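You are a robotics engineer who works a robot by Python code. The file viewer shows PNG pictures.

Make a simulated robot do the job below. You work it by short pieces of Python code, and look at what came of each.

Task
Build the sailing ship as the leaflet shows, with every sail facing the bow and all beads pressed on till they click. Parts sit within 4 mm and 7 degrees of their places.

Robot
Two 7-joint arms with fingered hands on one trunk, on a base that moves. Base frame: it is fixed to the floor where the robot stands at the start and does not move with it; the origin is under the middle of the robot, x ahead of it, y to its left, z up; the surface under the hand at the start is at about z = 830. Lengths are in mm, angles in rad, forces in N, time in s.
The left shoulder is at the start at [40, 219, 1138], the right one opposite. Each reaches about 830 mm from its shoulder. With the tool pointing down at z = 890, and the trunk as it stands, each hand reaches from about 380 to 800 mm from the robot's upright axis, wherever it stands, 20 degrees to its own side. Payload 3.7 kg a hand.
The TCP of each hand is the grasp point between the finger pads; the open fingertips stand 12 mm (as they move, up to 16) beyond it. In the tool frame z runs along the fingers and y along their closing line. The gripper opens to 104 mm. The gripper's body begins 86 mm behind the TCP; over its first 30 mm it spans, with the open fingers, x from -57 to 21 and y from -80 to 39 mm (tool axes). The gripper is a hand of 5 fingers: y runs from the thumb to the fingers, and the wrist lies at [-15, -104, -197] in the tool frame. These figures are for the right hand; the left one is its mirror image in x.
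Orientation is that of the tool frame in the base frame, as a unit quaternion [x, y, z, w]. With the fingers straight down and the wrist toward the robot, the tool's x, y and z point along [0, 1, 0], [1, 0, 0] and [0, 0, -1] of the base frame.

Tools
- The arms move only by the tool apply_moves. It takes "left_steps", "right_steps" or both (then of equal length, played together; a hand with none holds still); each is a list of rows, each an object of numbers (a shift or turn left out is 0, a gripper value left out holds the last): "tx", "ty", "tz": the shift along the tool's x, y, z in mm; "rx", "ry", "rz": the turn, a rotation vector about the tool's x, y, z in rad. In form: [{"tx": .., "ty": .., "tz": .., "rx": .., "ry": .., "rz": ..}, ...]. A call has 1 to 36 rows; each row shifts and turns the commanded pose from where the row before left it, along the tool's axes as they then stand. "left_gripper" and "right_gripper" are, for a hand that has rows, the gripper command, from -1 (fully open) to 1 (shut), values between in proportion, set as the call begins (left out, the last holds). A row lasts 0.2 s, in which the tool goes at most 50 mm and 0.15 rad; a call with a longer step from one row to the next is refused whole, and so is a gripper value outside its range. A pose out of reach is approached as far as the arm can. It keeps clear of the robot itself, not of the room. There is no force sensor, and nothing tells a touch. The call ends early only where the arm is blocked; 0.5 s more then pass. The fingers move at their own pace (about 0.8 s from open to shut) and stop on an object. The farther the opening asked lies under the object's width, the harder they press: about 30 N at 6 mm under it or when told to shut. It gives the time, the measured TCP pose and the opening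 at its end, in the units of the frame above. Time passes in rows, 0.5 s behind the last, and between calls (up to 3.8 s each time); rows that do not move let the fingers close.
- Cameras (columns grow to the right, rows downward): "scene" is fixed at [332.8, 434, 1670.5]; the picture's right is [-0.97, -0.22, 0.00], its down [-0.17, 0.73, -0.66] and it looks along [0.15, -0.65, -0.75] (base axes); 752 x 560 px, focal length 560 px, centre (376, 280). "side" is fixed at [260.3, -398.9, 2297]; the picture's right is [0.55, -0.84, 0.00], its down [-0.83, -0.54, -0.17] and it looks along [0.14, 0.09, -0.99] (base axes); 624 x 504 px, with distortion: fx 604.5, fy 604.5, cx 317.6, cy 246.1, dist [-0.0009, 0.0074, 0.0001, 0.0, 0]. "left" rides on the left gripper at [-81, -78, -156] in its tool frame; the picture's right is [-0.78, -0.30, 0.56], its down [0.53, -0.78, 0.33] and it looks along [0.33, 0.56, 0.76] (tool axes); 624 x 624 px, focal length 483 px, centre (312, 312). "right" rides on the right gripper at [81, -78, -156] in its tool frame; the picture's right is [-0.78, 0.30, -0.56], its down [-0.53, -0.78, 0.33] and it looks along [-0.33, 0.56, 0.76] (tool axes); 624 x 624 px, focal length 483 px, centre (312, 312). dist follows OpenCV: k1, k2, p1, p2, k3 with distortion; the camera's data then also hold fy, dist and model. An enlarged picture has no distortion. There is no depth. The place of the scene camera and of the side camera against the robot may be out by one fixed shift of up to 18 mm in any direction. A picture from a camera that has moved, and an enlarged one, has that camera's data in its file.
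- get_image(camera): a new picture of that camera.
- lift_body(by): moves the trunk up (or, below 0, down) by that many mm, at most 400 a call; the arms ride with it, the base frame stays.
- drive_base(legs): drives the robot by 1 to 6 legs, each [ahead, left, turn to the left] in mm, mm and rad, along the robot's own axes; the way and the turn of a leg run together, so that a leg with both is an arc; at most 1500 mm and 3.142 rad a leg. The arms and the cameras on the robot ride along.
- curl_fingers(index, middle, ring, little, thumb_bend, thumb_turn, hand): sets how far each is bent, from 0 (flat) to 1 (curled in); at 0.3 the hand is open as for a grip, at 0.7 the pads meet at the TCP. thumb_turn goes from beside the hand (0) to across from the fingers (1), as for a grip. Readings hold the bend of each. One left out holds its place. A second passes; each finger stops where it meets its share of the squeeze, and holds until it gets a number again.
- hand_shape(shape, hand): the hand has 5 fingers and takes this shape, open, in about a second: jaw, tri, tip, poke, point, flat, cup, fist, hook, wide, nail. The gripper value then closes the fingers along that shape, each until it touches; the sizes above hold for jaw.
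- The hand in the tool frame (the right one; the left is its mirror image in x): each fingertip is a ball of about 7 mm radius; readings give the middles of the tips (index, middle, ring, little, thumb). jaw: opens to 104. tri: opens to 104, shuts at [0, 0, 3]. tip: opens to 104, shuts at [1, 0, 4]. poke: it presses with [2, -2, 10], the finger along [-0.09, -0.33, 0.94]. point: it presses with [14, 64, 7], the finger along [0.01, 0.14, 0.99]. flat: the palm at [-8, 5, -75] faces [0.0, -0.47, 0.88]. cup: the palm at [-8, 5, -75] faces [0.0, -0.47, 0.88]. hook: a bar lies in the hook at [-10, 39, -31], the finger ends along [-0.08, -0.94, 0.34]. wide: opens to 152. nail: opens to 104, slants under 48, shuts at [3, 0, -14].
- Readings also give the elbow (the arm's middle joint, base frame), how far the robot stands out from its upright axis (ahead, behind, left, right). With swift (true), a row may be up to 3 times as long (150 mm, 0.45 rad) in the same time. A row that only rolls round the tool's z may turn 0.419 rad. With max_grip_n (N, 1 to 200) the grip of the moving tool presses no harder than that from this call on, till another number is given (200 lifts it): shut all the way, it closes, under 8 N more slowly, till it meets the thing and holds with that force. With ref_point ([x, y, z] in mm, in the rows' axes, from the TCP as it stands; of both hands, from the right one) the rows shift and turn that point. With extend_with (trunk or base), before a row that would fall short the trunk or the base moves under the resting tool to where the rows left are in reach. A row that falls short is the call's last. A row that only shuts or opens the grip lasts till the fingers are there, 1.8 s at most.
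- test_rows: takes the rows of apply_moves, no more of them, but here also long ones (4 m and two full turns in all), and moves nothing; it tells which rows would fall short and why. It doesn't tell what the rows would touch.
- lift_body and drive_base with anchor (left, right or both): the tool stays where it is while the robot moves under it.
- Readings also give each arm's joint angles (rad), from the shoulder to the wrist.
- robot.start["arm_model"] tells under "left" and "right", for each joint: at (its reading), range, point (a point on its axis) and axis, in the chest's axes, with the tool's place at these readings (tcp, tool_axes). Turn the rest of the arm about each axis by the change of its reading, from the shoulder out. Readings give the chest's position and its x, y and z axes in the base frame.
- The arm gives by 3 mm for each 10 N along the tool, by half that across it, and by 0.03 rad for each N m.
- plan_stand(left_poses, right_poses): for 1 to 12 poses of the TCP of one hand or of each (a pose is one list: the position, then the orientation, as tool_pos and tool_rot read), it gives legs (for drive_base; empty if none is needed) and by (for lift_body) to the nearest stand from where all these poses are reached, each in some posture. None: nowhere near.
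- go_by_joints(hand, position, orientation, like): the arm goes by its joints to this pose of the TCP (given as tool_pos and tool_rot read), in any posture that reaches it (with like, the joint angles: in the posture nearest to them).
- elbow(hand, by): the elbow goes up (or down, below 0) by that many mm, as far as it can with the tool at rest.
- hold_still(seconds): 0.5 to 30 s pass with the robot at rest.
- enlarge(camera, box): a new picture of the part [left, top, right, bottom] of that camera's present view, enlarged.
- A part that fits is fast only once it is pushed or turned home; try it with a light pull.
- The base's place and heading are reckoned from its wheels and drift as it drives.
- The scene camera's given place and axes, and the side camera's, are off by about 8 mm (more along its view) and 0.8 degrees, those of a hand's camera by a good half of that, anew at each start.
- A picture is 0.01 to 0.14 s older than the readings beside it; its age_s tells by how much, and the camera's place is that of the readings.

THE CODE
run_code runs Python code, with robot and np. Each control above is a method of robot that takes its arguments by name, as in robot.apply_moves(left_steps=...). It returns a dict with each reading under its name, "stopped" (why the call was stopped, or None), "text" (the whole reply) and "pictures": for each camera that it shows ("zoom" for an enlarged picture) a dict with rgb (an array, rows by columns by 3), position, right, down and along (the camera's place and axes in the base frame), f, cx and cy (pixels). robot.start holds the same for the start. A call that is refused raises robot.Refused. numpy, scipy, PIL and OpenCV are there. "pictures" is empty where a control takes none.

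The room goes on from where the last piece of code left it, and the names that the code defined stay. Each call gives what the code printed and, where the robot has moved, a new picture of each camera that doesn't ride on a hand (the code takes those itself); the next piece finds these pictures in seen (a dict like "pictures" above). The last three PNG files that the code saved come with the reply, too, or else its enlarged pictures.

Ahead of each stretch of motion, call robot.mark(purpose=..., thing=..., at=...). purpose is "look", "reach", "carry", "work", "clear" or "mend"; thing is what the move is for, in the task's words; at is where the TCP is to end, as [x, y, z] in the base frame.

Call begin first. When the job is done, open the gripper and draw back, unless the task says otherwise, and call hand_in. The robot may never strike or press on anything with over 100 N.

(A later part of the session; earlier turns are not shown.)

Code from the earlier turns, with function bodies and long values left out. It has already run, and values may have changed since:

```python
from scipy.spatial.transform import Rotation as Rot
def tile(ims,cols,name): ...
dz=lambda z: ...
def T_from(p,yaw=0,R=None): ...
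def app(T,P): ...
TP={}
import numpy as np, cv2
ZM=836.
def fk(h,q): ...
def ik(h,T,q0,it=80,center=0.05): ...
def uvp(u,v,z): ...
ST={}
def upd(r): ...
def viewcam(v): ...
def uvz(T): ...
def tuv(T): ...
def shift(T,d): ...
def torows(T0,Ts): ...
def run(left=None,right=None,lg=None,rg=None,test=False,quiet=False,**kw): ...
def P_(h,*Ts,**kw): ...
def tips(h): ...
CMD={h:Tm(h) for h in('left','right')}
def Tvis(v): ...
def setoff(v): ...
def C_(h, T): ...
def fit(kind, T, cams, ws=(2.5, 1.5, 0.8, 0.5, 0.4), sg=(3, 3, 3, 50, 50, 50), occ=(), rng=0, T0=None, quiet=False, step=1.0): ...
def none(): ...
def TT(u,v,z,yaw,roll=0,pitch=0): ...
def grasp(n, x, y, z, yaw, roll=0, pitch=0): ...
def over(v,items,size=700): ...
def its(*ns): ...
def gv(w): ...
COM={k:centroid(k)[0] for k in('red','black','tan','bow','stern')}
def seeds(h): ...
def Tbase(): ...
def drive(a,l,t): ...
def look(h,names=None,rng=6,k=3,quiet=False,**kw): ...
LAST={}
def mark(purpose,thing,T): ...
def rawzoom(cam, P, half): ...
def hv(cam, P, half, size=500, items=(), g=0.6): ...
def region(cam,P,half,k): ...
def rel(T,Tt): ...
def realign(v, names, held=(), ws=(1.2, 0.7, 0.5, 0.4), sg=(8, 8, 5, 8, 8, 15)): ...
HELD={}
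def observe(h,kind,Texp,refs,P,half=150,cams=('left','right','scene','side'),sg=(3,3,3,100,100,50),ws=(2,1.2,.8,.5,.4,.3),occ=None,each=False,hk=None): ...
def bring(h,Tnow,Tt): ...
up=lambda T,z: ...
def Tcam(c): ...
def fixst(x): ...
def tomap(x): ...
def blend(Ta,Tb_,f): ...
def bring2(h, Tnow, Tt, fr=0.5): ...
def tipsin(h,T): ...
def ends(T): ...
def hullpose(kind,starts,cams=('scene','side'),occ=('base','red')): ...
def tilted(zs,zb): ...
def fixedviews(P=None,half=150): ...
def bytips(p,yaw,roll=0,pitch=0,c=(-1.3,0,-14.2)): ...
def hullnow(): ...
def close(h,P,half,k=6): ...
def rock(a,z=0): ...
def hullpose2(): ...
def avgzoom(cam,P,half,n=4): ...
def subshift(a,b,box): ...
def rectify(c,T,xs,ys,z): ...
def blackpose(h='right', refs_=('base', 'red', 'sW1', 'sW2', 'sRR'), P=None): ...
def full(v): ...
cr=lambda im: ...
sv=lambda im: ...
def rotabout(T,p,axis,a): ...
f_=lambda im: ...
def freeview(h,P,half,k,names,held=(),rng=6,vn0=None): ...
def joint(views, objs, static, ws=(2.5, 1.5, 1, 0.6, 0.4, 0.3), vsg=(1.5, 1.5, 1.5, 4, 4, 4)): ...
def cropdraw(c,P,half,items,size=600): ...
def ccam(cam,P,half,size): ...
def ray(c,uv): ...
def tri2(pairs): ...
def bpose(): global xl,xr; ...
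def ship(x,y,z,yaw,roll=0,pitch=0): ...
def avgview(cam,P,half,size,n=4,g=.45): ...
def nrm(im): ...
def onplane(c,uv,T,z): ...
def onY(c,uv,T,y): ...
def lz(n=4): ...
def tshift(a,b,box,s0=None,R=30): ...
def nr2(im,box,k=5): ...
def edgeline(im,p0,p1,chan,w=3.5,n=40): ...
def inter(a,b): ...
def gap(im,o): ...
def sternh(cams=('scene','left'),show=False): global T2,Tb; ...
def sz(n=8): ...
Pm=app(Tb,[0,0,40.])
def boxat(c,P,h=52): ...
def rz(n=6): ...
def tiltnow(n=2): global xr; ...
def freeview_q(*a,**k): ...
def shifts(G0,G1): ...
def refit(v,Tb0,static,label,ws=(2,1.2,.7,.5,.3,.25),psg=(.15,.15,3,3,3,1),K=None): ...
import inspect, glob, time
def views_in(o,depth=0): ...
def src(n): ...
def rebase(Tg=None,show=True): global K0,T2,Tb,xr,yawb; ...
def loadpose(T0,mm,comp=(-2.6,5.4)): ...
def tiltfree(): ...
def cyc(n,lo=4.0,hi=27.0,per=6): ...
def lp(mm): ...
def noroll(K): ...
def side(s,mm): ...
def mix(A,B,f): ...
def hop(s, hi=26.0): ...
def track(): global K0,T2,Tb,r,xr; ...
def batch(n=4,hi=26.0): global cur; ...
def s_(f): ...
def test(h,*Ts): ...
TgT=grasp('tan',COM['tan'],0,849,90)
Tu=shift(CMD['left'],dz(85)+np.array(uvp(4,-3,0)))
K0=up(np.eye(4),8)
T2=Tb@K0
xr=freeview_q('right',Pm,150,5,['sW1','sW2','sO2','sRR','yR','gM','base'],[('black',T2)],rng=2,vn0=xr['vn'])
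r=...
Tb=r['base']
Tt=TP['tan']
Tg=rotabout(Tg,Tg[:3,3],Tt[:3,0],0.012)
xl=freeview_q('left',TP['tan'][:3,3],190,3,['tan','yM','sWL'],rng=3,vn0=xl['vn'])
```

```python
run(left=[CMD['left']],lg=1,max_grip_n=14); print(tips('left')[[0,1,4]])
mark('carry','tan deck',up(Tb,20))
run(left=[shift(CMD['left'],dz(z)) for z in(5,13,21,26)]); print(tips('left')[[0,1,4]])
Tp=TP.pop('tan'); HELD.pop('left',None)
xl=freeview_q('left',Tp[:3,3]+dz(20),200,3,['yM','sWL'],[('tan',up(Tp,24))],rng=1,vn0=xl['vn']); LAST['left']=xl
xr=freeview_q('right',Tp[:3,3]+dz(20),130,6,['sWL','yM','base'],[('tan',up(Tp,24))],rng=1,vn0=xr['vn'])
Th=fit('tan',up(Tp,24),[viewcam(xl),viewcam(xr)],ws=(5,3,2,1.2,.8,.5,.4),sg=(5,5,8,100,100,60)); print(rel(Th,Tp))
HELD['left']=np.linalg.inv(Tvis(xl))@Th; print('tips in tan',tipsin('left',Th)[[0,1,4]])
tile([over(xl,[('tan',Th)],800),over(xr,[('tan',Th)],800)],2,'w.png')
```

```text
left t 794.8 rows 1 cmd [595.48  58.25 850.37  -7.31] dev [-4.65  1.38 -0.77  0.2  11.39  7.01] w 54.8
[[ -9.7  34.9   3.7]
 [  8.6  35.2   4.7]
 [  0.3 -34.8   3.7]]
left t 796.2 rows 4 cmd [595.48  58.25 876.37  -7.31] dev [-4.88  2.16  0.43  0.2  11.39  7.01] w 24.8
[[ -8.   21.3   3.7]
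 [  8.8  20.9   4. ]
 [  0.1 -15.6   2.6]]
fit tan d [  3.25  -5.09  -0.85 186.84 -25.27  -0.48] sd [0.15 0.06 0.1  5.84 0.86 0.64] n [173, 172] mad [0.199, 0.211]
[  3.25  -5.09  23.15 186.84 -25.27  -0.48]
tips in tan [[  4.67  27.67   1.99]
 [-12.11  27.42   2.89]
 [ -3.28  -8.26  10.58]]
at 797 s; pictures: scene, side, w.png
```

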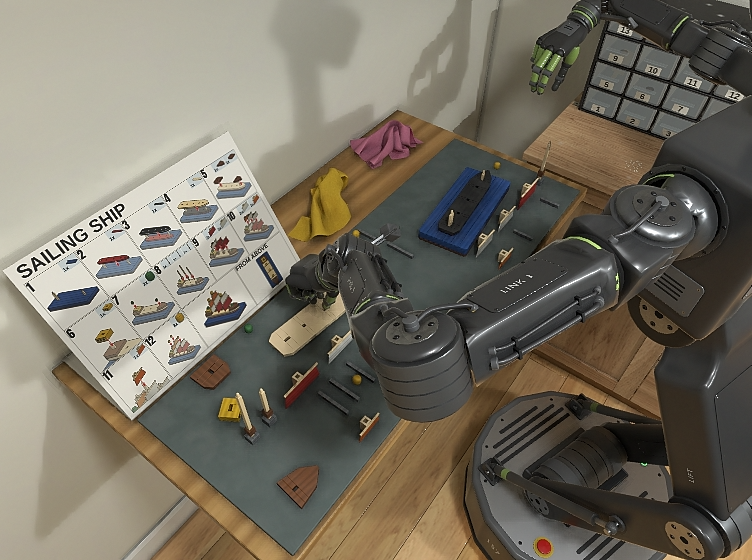

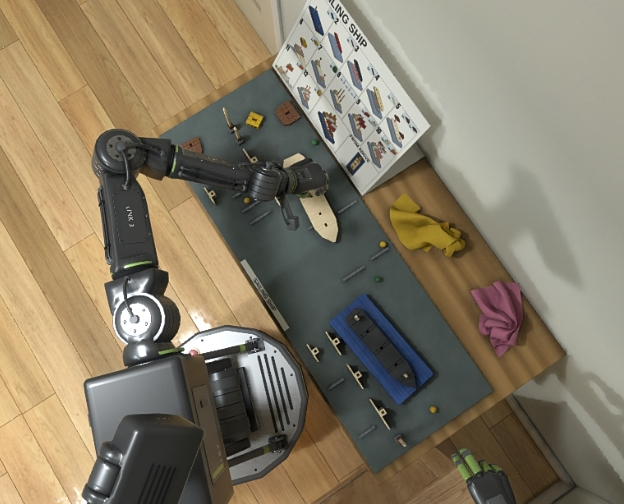

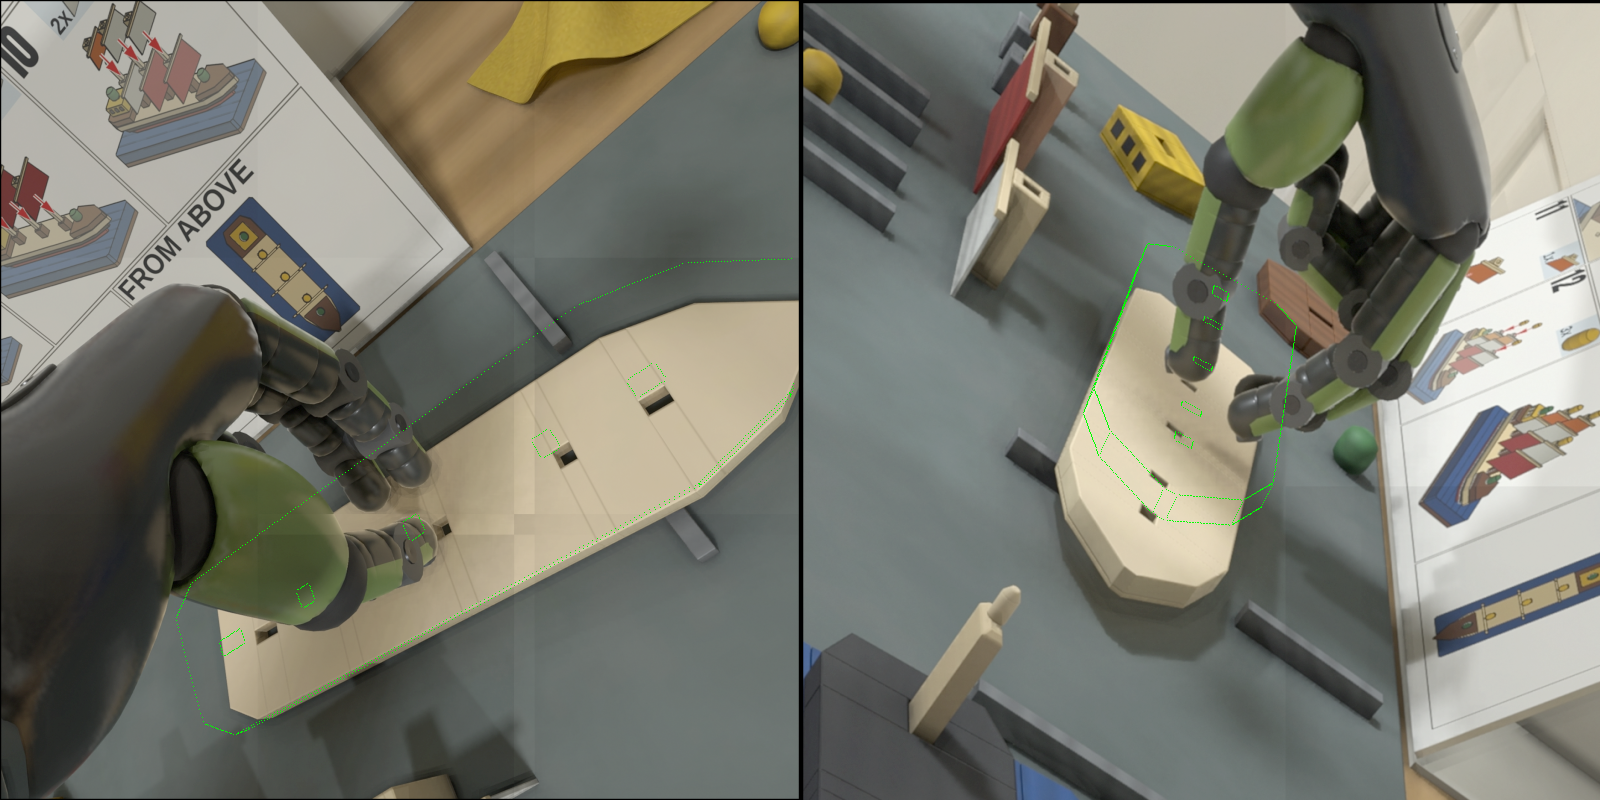

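```python
mark('mend','tan deck',CMD['left'])
upd(robot.hand_shape(shape='nail',hand='left'))
run(left=[CMD['left']],lg=gv(64)); print(tips('left')[[0,1,4]])
TP['tan']=Tp; HELD.pop('left',None)
xl=freeview_q('left',Tp[:3,3],210,3,['yM','sWL','gL'],[('tan',Tp)],rng=1,vn0=xl['vn']); LAST['left']=xl
xr=freeview_q('right',Tp[:3,3],150,6,['sWL','yM','base','sRL','cabin','stern'],[('tan',Tp)],rng=1,vn0=xr['vn'])
vs=fixedviews(Tp[:3,3],140)
Th=fit('tan',Tp,[viewcam(xl),viewcam(xr)]+[viewcam(x) for x in vs],ws=(5,3,2,1.2,.8,.5,.4),sg=(5,5,.5,5,5,60)); print(rel(Th,Tp))
TP['tan']=Th; setoff(xl); print('tips in tan',tipsin('left',Th)[[0,1,4]])
tile([over(xl,[('tan',Th)],800),over(xr,[('tan',Th)],800)],2,'w.png')
```

```text
left t 799.6 rows 1 cmd [595.48  58.25 876.37  -7.31] dev [-4.97  2.12  0.23  0.2  11.39  7.01] w 68.6
[[ -0.4  26.   -2.1]
 [  8.8  -2.9 -50.8]
 [ -0.7 -27.9   0.7]]
fit tan d [  0.87  -1.62   0.06   3.66  -0.4  -10.81] sd [0.05 0.04 0.06 2.04 0.54 0.39] n [411, 675, 377, 492] mad [0.033, 0.097, 0.127, 0.131]
[  0.87  -1.62   0.06   3.66  -0.4  -10.81]
tips in tan [[ -0.65  28.23  36.36]
 [ -7.48  -0.44  85.59]
 [  0.02 -25.68  33.88]]
at 800 s; pictures: scene, side, w.png
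```

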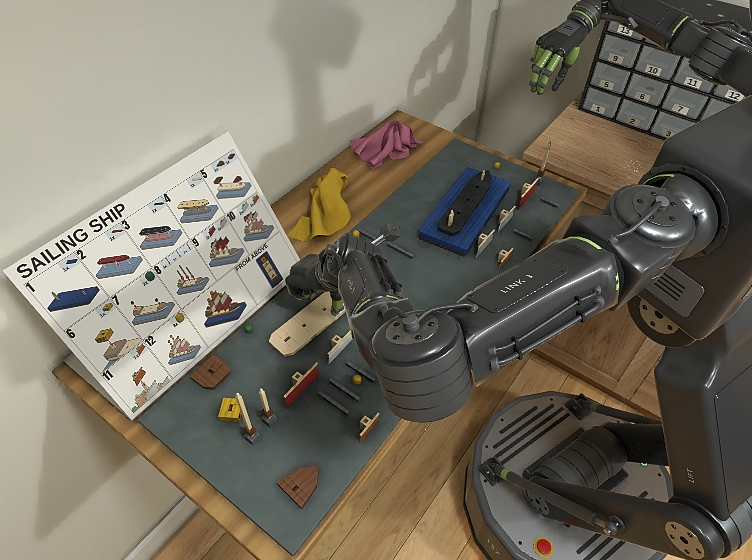

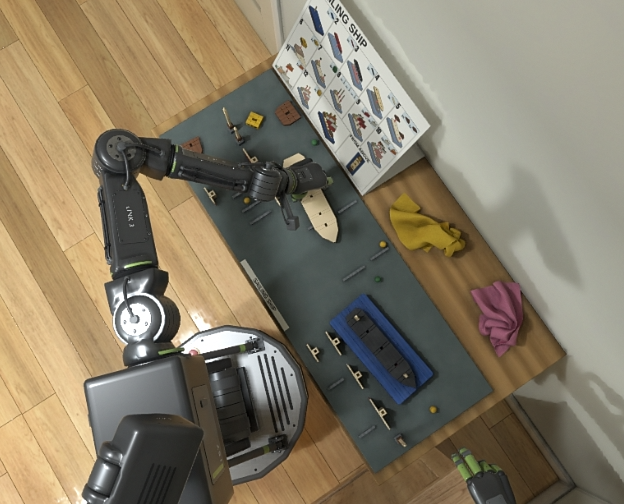

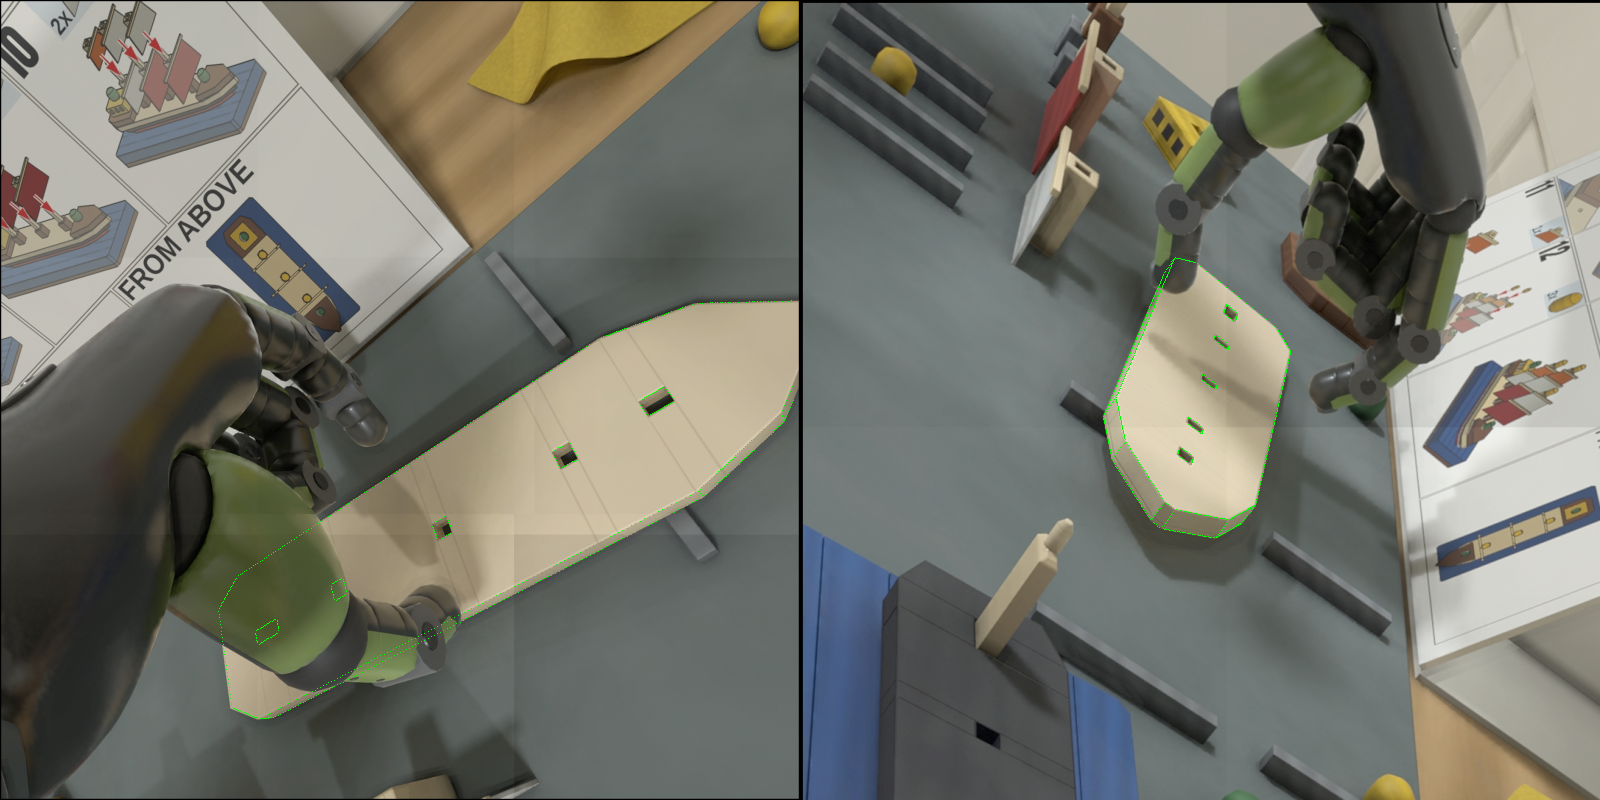

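```python
Tt=TP['tan']
Tg=shift(CMD['left'],-1.3*Tt[:3,1]+dz(-22)); Tg=rotabout(Tg,Tg[:3,3],[0,0,1],-0.011)
mark('reach','tan deck',shift(Tg,dz(-14)))
run(left=P_('left',Tg,vmax=9,acc=6,vend=4)); print(tips('left'),ST['left_bend'])
xl=freeview_q('left',Tt[:3,3],200,3,['tan','yM','sWL'],rng=2,vn0=xl['vn']); LAST['left']=xl; setoff(xl)
print('tips in tan',tipsin('left',Tt)[[0,1,4]],tuv(Tvis(xl)),ST['time'])
tile([over(xl,its('tan'),800),hv('right',Tt[:3,3]+dz(15),70,800)],2,'w.png')
```

```text
left t 800.9 rows 4 cmd [594.19  58.42 854.35  -7.94] dev [-4.24 -1.78  9.05 -4.87  7.81  7.3 ] w 67.6
[[ -1.4  25.   -2.5]
 [  8.6  -4.1 -50.9]
 [ 24.8  -7.1 -59.1]
 [ 35.9  -8.2 -64.4]
 [  0.3 -27.    1.3]] [0.6, 0.95, 0.98, 0.98, 0.52, 1.0]
tips in tan [[  2.78  29.43  19.91]
 [ -5.17   0.75  68.94]
 [  0.73 -22.59  16.61]] [594.01  57.22 860.43  -7.65] 800.9
at 801 s; pictures: scene, side, w.png
```

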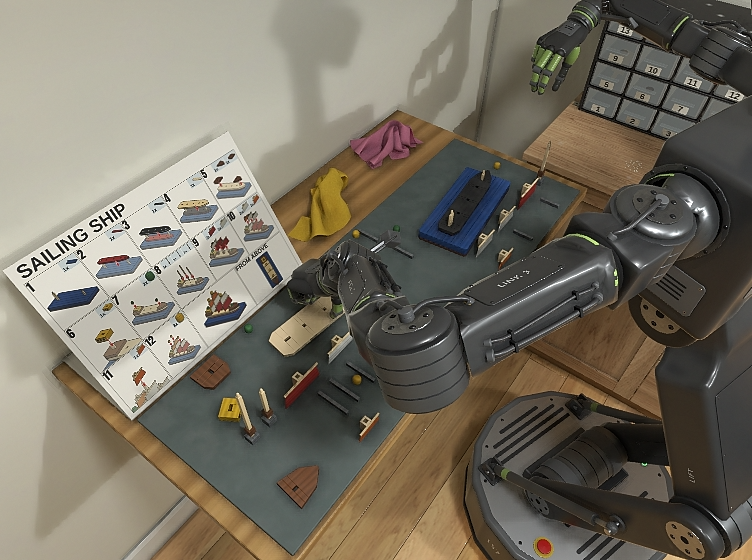

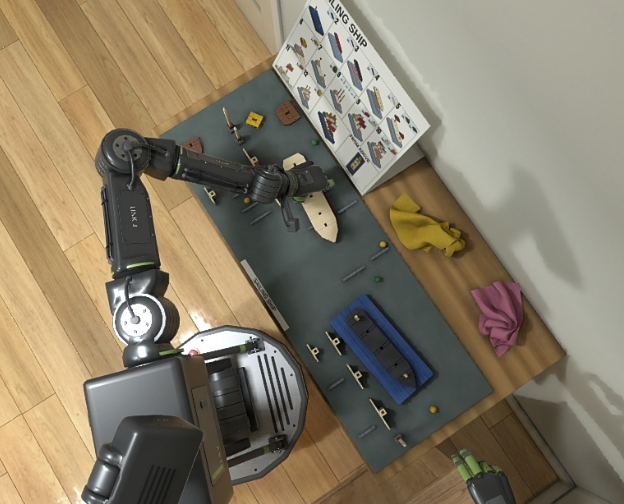

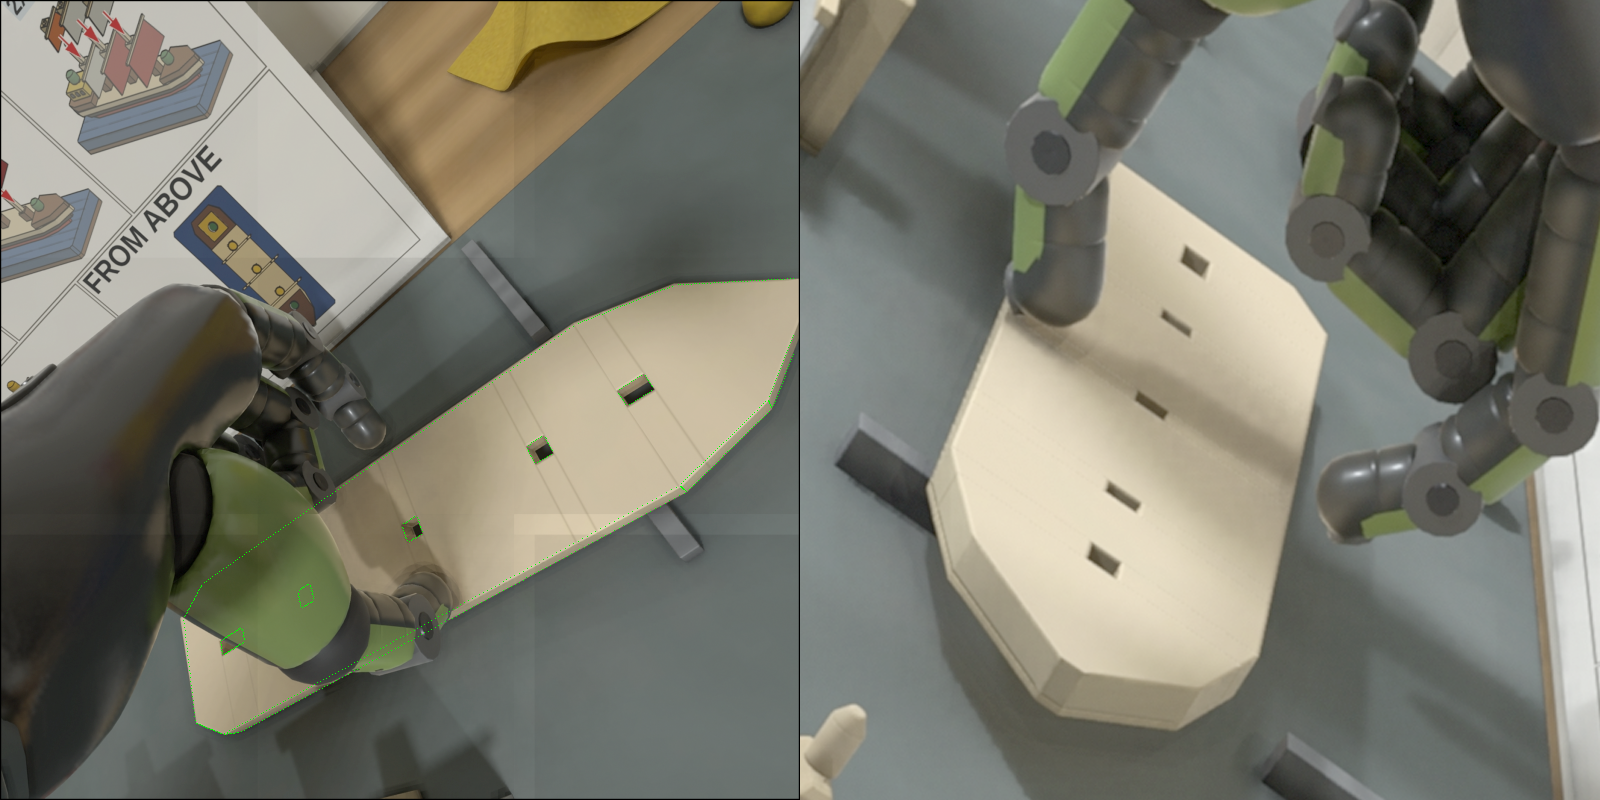

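```python
sts={}
def scan(o,d=0):
    if isinstance(o,dict):
        if 'left_fingertips' in o and 'time' in o: sts[o['time']]=o; return
        if 'st' in o and isinstance(o['st'],dict): scan(o['st']); return
        if d<3:
            for x in list(o.values())[:60]: scan(x,d+1)
    elif isinstance(o,(list,tuple)) and d<3:
        for x in o[:60]: scan(x,d+1)
for k,v_ in list(globals().items()):
    if k!='sts' and not k.startswith('__'): scan(v_)
out=set()
for t in sorted(sts):
    s=sts[t]
    for h in('left','right'):
        f=np.array(s[h+'_fingertips']); key=(h,s[h+'_shape'],round(s[h+'_width']))
        if key in out: continue
        out.add(key); print(t,h,s[h+'_shape'],s[h+'_width'],f[0],f[4],s[h+'_bend'])
none()
```

```text
0.0 left jaw 103.5 [-5.9 58.8  1.8] [ -0.3 -58.7   1.6] [0.3, 0.3, 0.3, 0.3, 0.3, 0.97]
0.0 right jaw 103.9 [ 5.7 58.2  2.7] [ -0.5 -58.7   2.1] [0.3, 0.3, 0.3, 0.3, 0.3, 0.97]
9.1 left tri 48.5 [-9.  31.5  3.9] [  0.1 -32.1   2.6] [0.51, 0.51, 0.95, 0.96, 0.51, 1.0]
9.1 right wide 118.3 [ 6.  65.8 -0.5] [ -0.2 -66.7  -2.8] [0.27, 0.26, 0.25, 0.24, 0.08, 0.97]
23.7 right wide 81.2 [ 5.8 48.9  4. ] [ -0.3 -48.3   2.2] [0.38, 0.38, 0.38, 0.39, 0.39, 0.99]
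58.6 left nail 32.9 [ -2.3  23.2 -14.3] [ -3.2 -24.8 -15.2] [0.7, 1.0, 1.0, 1.0, 0.49, 1.0]
112.1 left nail 62.7 [ 0.1 39.  -2.9] [  0.  -39.2  -4.4] [0.48, 0.93, 0.95, 0.96, 0.38, 1.0]
112.1 right nail 42.9 [  1.5  28.9 -13.7] [  1.4 -28.2 -14.6] [0.62, 1.0, 1.0, 1.0, 0.43, 1.0]
131.9 left nail 15.9 [ -3.5  13.9 -15. ] [  0.4 -11.5 -18.6] [0.74, 0.98, 1.0, 1.0, 0.5, 1.0]
131.9 right nail 57.3 [-0.1 35.4 -6.9] [  0.7 -36.3  -8.2] [0.52, 0.93, 0.95, 0.96, 0.38, 1.0]
137.9 left nail 17.8 [ -3.1  15.  -15.3] [  1.1 -13.  -19.3] [0.73, 0.94, 0.96, 0.97, 0.5, 1.0]
144.0 left nail 0.2 [ -5.2   1.8 -16.1] [ -3.6  -7.8 -17.2] [0.77, 1.0, 1.0, 1.0, 0.5, 1.0]
191.2 right nail 30.0 [  3.   19.9 -13.7] [  1.7 -27.9 -12.8] [0.71, 0.97, 0.99, 1.0, 0.44, 1.0]
192.7 right nail 27.3 [  5.1  20.4 -13. ] [  2.1 -27.5 -12.1] [0.71, 0.98, 1.0, 1.0, 0.47, 1.0]
194.2 right nail 26.3 [  5.1  20.4 -13. ] [  3.1 -27.6 -11.4] [0.71, 0.99, 1.0, 1.0, 0.47, 1.0]
198.6 right nail 58.7 [ 0.  36.4 -6.6] [ -0.4 -39.1  -6.2] [0.52, 0.93, 0.95, 0.96, 0.38, 1.0]
274.0 right nail 41.8 [  1.6  28.3 -14.6] [  1.8 -26.8 -15. ] [0.64, 1.0, 1.0, 1.0, 0.44, 1.0]
372.3 left jaw 58.4 [-5.8 37.4  3.5] [ -1.3 -36.2   2.9] [0.47, 0.47, 0.46, 0.47, 0.48, 0.99]
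372.3 right tri 33.8 [ 9.2 28.2  4. ] [ -0.7 -28.    2.8] [0.54, 0.56, 1.0, 1.0, 0.58, 1.0]
463.1 left tri 58.6 [-8.1 36.5  4.2] [ -0.6 -37.3   1.3] [0.47, 0.47, 0.96, 0.97, 0.49, 1.0]
463.1 right tri 46.0 [ 9.4 30.7  3.8] [ -1.1 -31.6   3.1] [0.52, 0.53, 0.96, 0.97, 0.52, 1.0]
528.1 right tri 62.8 [ 9.1 39.2  3.9] [  0.1 -38.6   3. ] [0.46, 0.46, 0.95, 0.96, 0.46, 1.0]
792.3 left tri 73.6 [-9.  43.5  4.1] [ -0.3 -43.2   2.9] [0.42, 0.42, 0.95, 0.96, 0.41, 0.99]
799.6 left nail 68.6 [-0.4 26.  -2.1] [ -0.7 -27.9   0.7] [0.58, 0.95, 0.97, 0.98, 0.5, 1.0]
800.9 left nail 67.6 [-1.4 25.  -2.5] [  0.3 -27.    1.3] [0.6, 0.95, 0.98, 0.98, 0.52, 1.0]
at 801 s; pictures: n.png
```

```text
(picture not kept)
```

```python
mark('mend','tan deck',shift(CMD['left'],dz(14)))
run(left=[shift(CMD['left'],dz(z)) for z in(6,12,14)])
run(left=[CMD['left']],lg=gv(78),max_grip_n=30); print(tips('left')[[0,1,4]],ST['left_bend'])
none()
```

```text
left t 802.0 rows 3 cmd [594.19  58.42 868.35  -7.94] dev [-4.76  1.16 -0.55 -1.7   5.39  9.07] w 67.9
left t 803.1 rows 1 cmd [594.19  58.42 868.35  -7.94] dev [-4.7   1.29 -0.65 -1.7   5.39  9.07] w 79.5
[[ -0.3  46.5   4.5]
 [  9.3  -4.1 -47.9]
 [  0.4 -47.7   2.4]] [0.4, 0.93, 0.95, 0.96, 0.38, 0.99]
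at 803 s; pictures: scene, side, n.png
```

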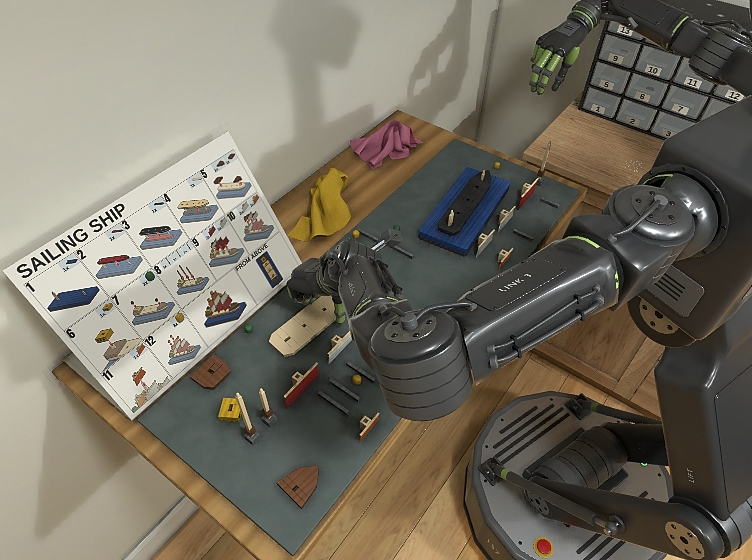

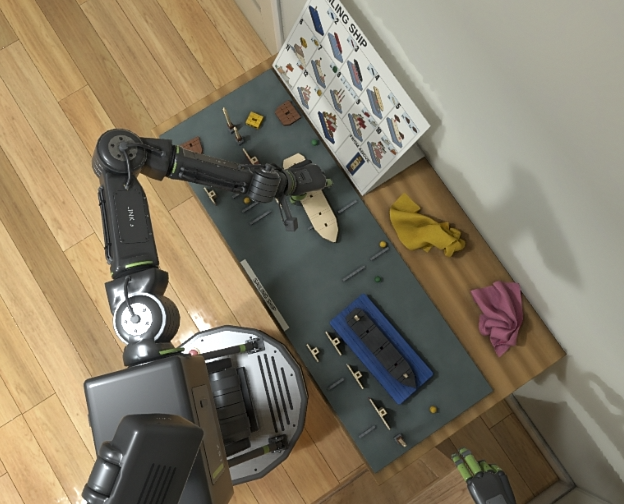

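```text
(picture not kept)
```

```python
mark('reach','tan deck',shift(CMD['left'],dz(-26)))
run(left=[CMD['left']],lg=gv(61)); print(tips('left')[[0,1,4]],ST['left_bend'])
xl=freeview_q('left',Tt[:3,3],210,3,['yM','sWL','gL'],[('tan',Tt)],rng=1,vn0=xl['vn']); LAST['left']=xl
xr=freeview_q('right',Tt[:3,3],150,6,['sWL','yM','base','sRL','cabin','stern'],[('tan',Tt)],rng=1,vn0=xr['vn'])
Th=fit('tan',Tt,[viewcam(xl),viewcam(xr)],ws=(4,2,1.2,.8,.5,.4),sg=(5,5,.2,2,2,60)); print(rel(Th,Tt))
TP['tan']=Tt=Th; setoff(xl); print('tips in tan',tipsin('left',Th)[[0,1,4]])
tile([over(xl,[('tan',Th)],800),hv('right',Tt[:3,3]+dz(15),70,800)],2,'w.png')
```

```text
left t 804.4 rows 1 cmd [594.19  58.42 868.35  -7.94] dev [-4.7   1.29 -0.65 -1.7   5.39  9.07] w 62.4
[[ -0.4  37.   -3.1]
 [  7.7  -4.  -47.9]
 [  0.1 -37.9  -3.9]] [0.49, 0.93, 0.95, 0.96, 0.38, 1.0]
fit tan d [ 0.96 -0.4   0.27 -0.88 -0.66  2.64] sd [0.07 0.04 0.05 1.61 0.47 0.51] n [136, 680] mad [0.129, 0.064]
[ 0.96 -0.4   0.27 -0.88 -0.66  2.64]
tips in tan [[ -1.05  41.39  25.81]
 [ -7.56   0.38  70.86]
 [ -2.12 -33.51  26.53]]
at 804 s; pictures: scene, side, w.png
```

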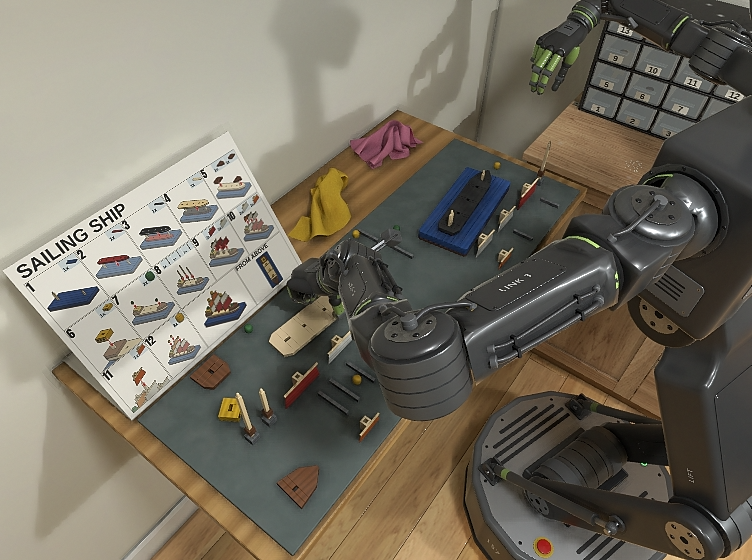

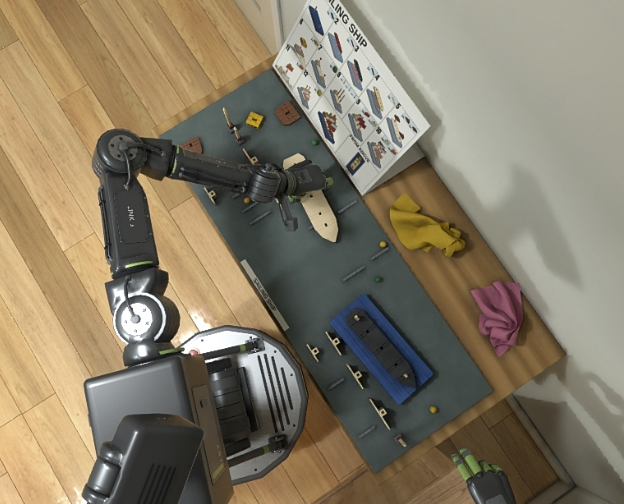

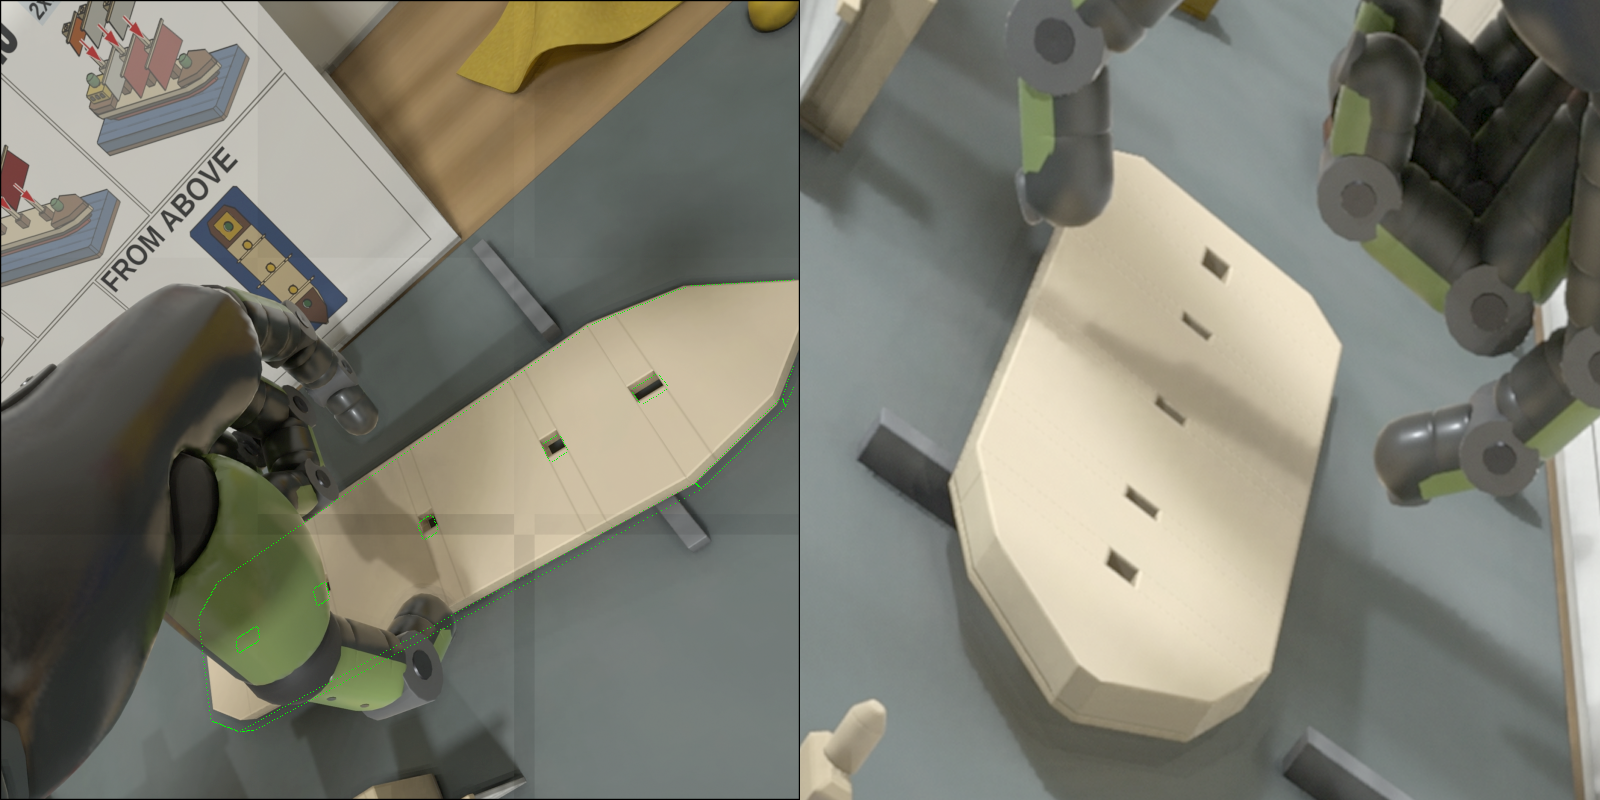

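```python
vs=fixedviews(Tt[:3,3],140)
Th=fit('tan',Tt,[viewcam(xr)]+[viewcam(x) for x in vs],ws=(3,2,1.2,.8,.5,.4),sg=(3,3,.1,1,1,30)); print(rel(Th,Tt),uvz(Th))
Th=T_from([Th[0,3],Th[1,3],842.6],np.arctan2(Th[1,0],Th[0,0])); TP['tan']=Tt=Th
xl=freeview('left',Tt[:3,3],210,3,['tan','yM'],rng=5); LAST['left']=xl; setoff(xl)
print('tips in tan',tipsin('left',Th)[[0,1,4]],tuv(Tvis(xl)))
tile([over(xl,[('tan',Th)],800),over(xr,[('tan',Th)],800)],2,'w.png')
```

```text
fit tan d [-0.95  0.13 -0.15 -0.04  0.96 -0.  ] sd [0.09 0.04 0.05 0.95 0.48 0.49] n [677, 331, 501] mad [0.082, 0.153, 0.151]
[-0.95  0.13 -0.15 -0.04  0.96 -0.  ] [589.64  58.2  842.77 -97.3 ]
  left vn [  5.38  -2.87   2.15  -9.46 -15.12  19.64] n 248 mad 0.063
tips in tan [[ -0.8   38.24  27.73]
 [ -8.18  -3.04  72.39]
 [ -1.92 -36.66  27.97]] [591.1   59.61 866.96  -7.79]
at 804 s; pictures: w.png
```

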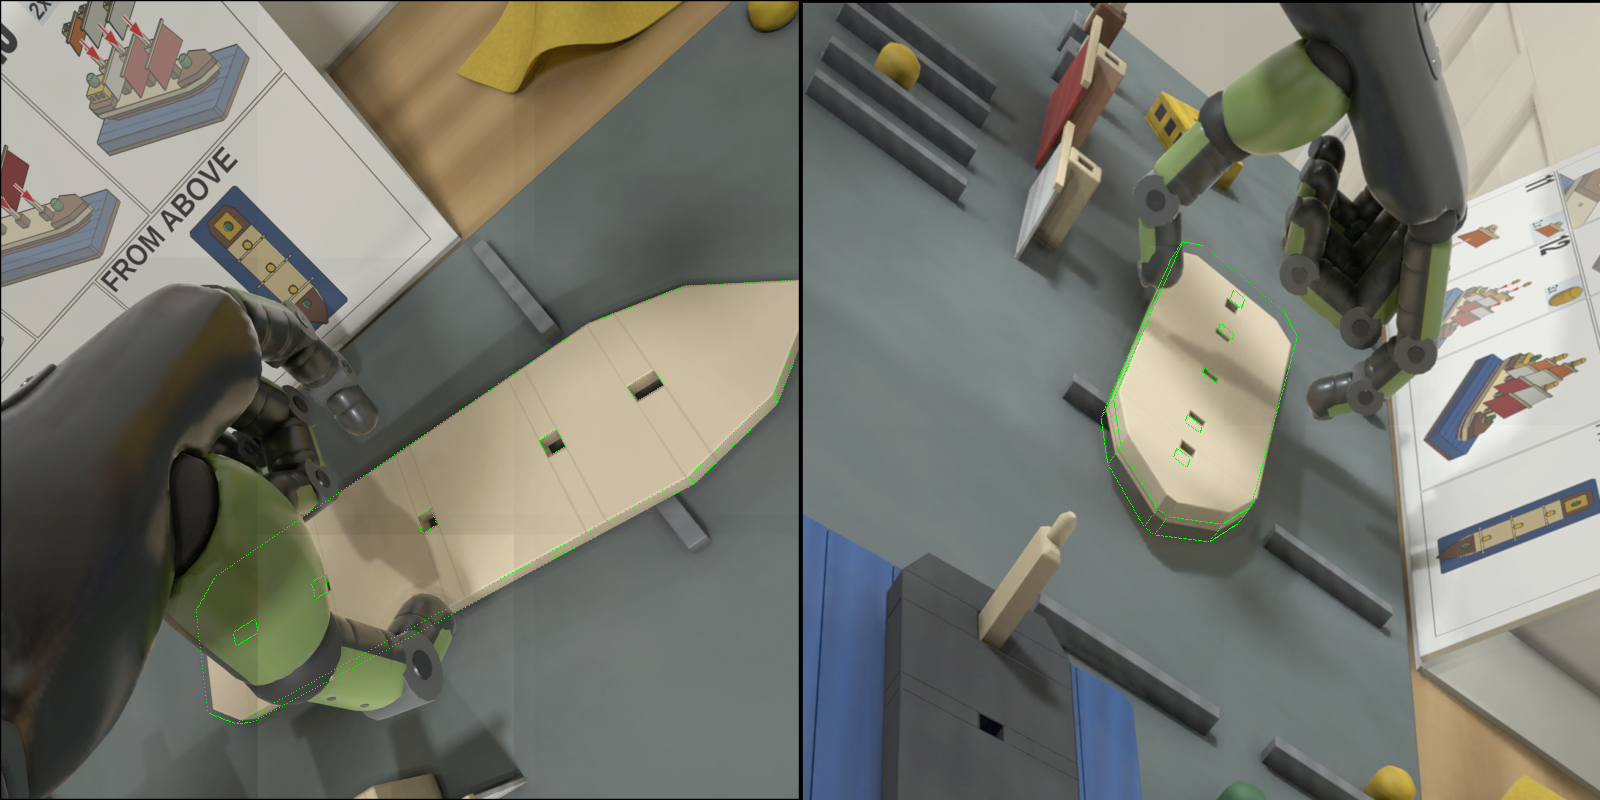

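```python
print(rel(Tp,Th))
T0_=Th@T_from([0,0,0],R=Rot.from_rotvec(rel(Tp,Th)[3:]*[1,1,0]/1000).as_matrix())
Th=fit('tan',T0_,[viewcam(xr)]+[viewcam(x) for x in vs],ws=(2,1.2,.8,.5,.4),sg=(3,3,.3,3,3,30)); TP['tan']=Tt=Th
xl=freeview('left',Tt[:3,3],210,3,['tan','yM'],rng=5); LAST['left']=xl; setoff(xl)
print('tips in tan',tipsin('left',Th)[[0,1,4]],tuv(Tvis(xl)),uvz(Th),'above mat',app(Tvis(xl),tips('left'))[[0,4],2]-ZM)
tile([over(xl,[('tan',Th)],800),over(xr,[('tan',Th)],800)],2,'w.png')
```

```text
[ -0.89   1.89  -0.02   8.71 -43.1    8.37]
fit tan d [-0.07  0.03  0.05  0.52 -0.1  -0.11] sd [0.08 0.04 0.06 2.06 0.53 0.5 ] n [681, 333, 502] mad [0.096, 0.125, 0.163]
  left vn [ 0.42 -0.81  0.87 -1.13  0.69 -3.13] n 302 mad 0.033
tips in tan [[ -0.61  37.84  28.7 ]
 [ -6.99  -3.33  73.62]
 [ -1.18 -37.06  29.21]] [590.59  60.45 868.04  -7.36] [589.68  58.27 842.64 -97.32] above mat [34.34 34.14]
at 804 s; pictures: w.png
```

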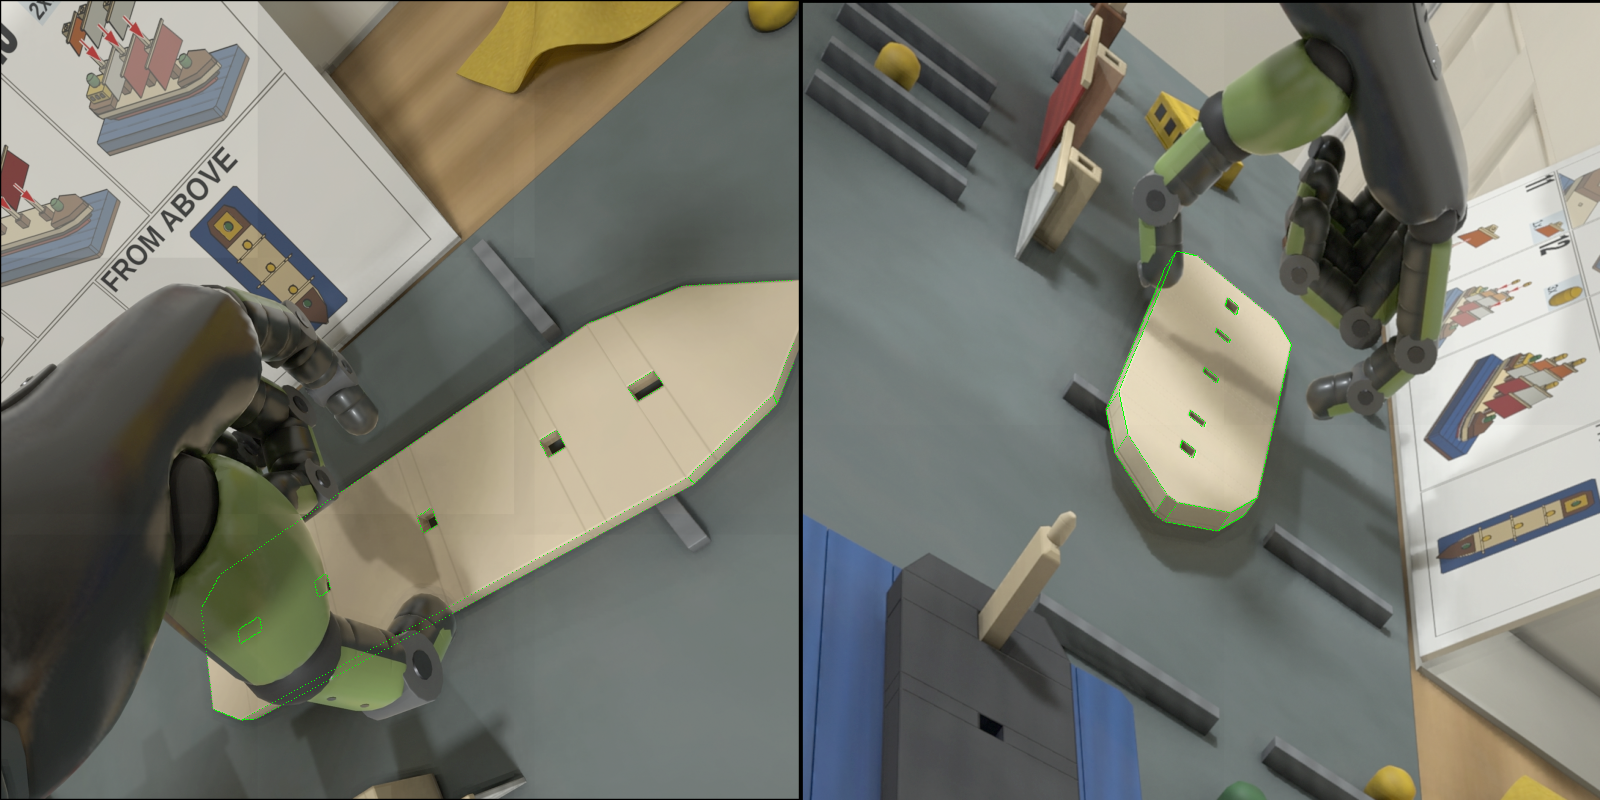

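```python
Tg=shift(CMD['left'],-0.4*Tt[:3,1]+1.5*Tt[:3,0]*[1,1,0]+dz(-28.6))
mark('reach','tan deck',Tg)
run(left=P_('left',Tg,vmax=9,acc=6,vend=2.5)); print(tips('left')[[0,4]])
xl=freeview_q('left',Tt[:3,3],200,3,['tan','yM'],rng=3,vn0=xl['vn']); LAST['left']=xl; e=tipsin('left',Tt)[[0,4]]; print('tips in tan',e)
if e[:,2].max()<5 and abs(e[:,1].mean())<2:
    run(left=[CMD['left']],lg=1,max_grip_n=5); print(tips('left')[[0,4]])
    xl=freeview_q('left',Tt[:3,3],200,3,['tan','yM'],rng=2,vn0=xl['vn']); LAST['left']=xl; e=tipsin('left',Tt)[[0,4]]; print('tips in tan',e)
tile([over(xl,[('tan',Tt)],800),hv('right',Tt[:3,3]+dz(5),60,800)],2,'w.png')
```

```text
left t 806.0 rows 6 cmd [593.6   56.98 839.75  -7.94] dev [-4.75  0.16  3.75 -1.26 12.59  9.07] w 62.1
[[  0.2  37.6  -3.2]
 [  0.9 -39.4  -5.2]]
tips in tan [[  0.78  37.69   3.83]
 [ -0.05 -39.3    6.14]]
at 806 s; pictures: scene, side, w.png
```

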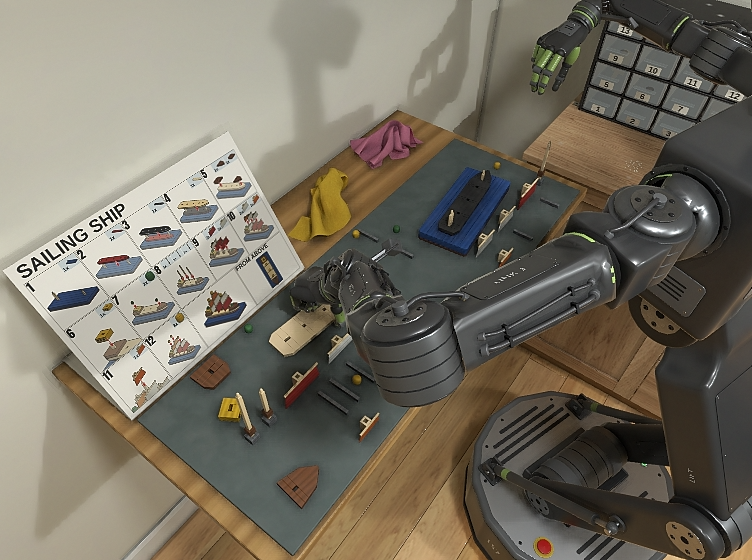

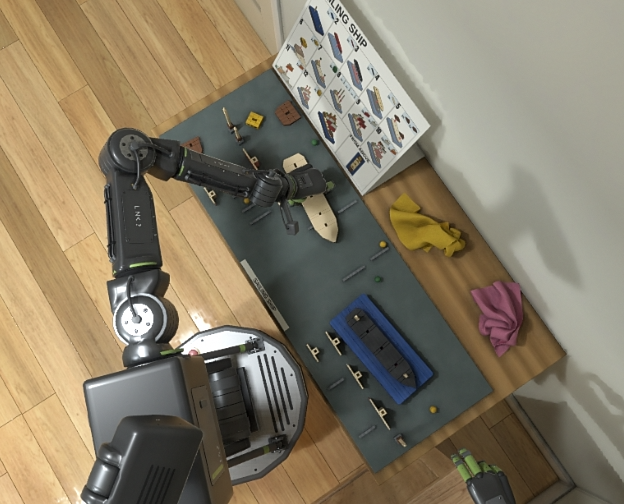

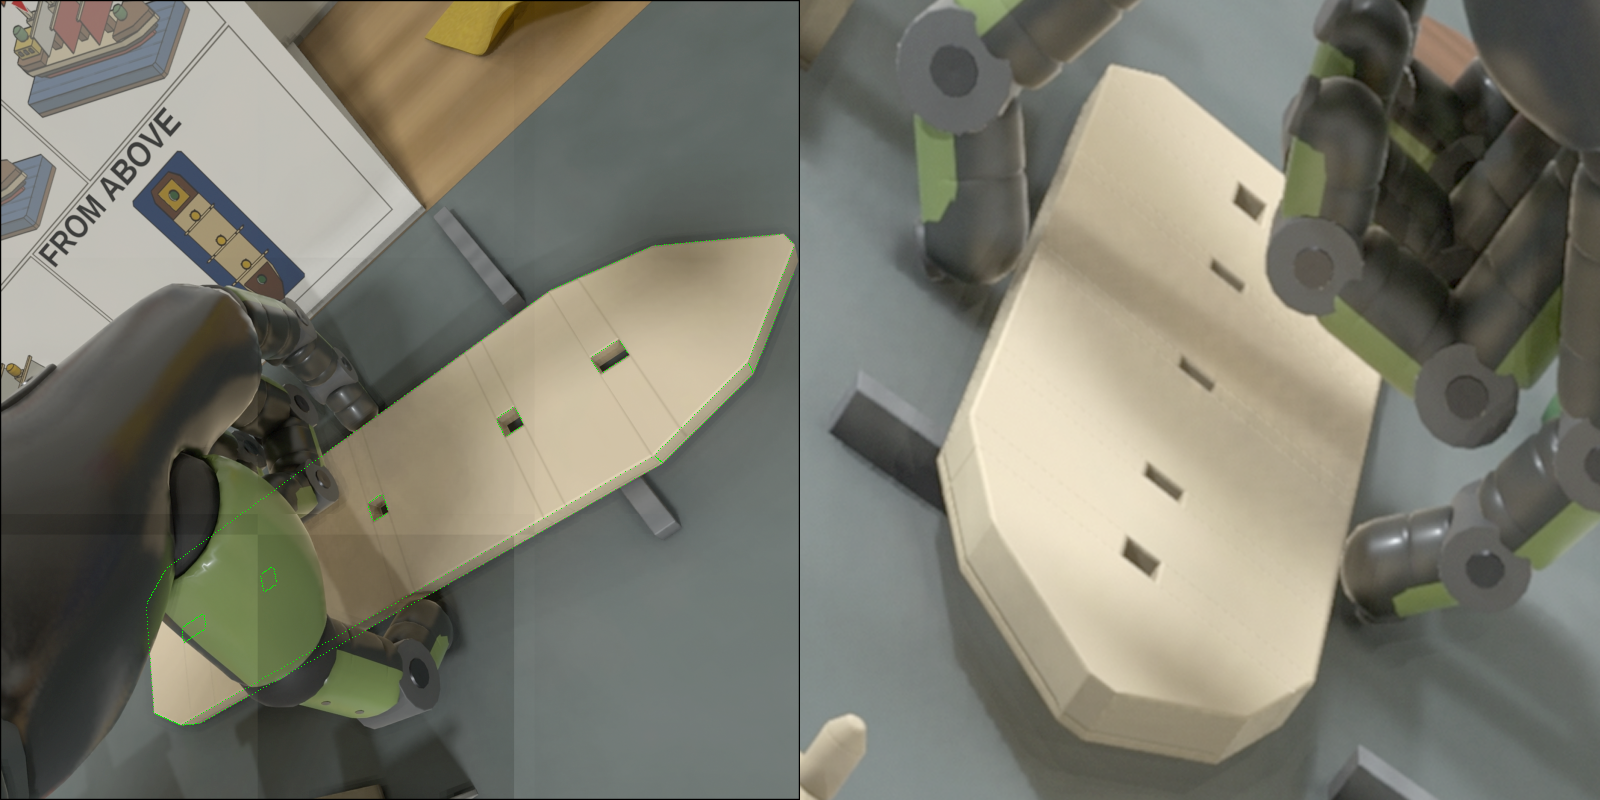

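```python
run(left=[shift(CMD['left'],dz(-0.8))],lg=1,max_grip_n=5); print(tips('left')[[0,4]])
run(left=[CMD['left']]*2); print(tips('left')[[0,4]])
xl=freeview_q('left',Tt[:3,3],200,3,['tan','yM'],rng=2,vn0=xl['vn']); LAST['left']=xl; e=tipsin('left',Tt)[[0,4]]; print('tips in tan',e)
tile([over(xl,[('tan',Tt)],800),hv('right',Tt[:3,3]+dz(5),60,800)],2,'w.png')
```

```text
left t 806.7 rows 1 cmd [593.6   56.98 838.95  -7.94] dev [-4.53  1.67  0.45 -3.28  6.6   7.32] w 54.9
[[ -0.1  34.1  -9.1]
 [  0.1 -36.5  -8.5]]
left t 807.5 rows 2 cmd [593.6   56.98 838.95  -7.94] dev [-3.7   1.27 -0.75 -3.29  6.6   9.06] w 54.7
[[ -1.   33.4  -9.9]
 [  0.1 -36.5  -8.5]]
tips in tan [[  1.19  33.25   6.02]
 [  0.36 -36.65   4.79]]
at 808 s; pictures: scene, side, w.png
```

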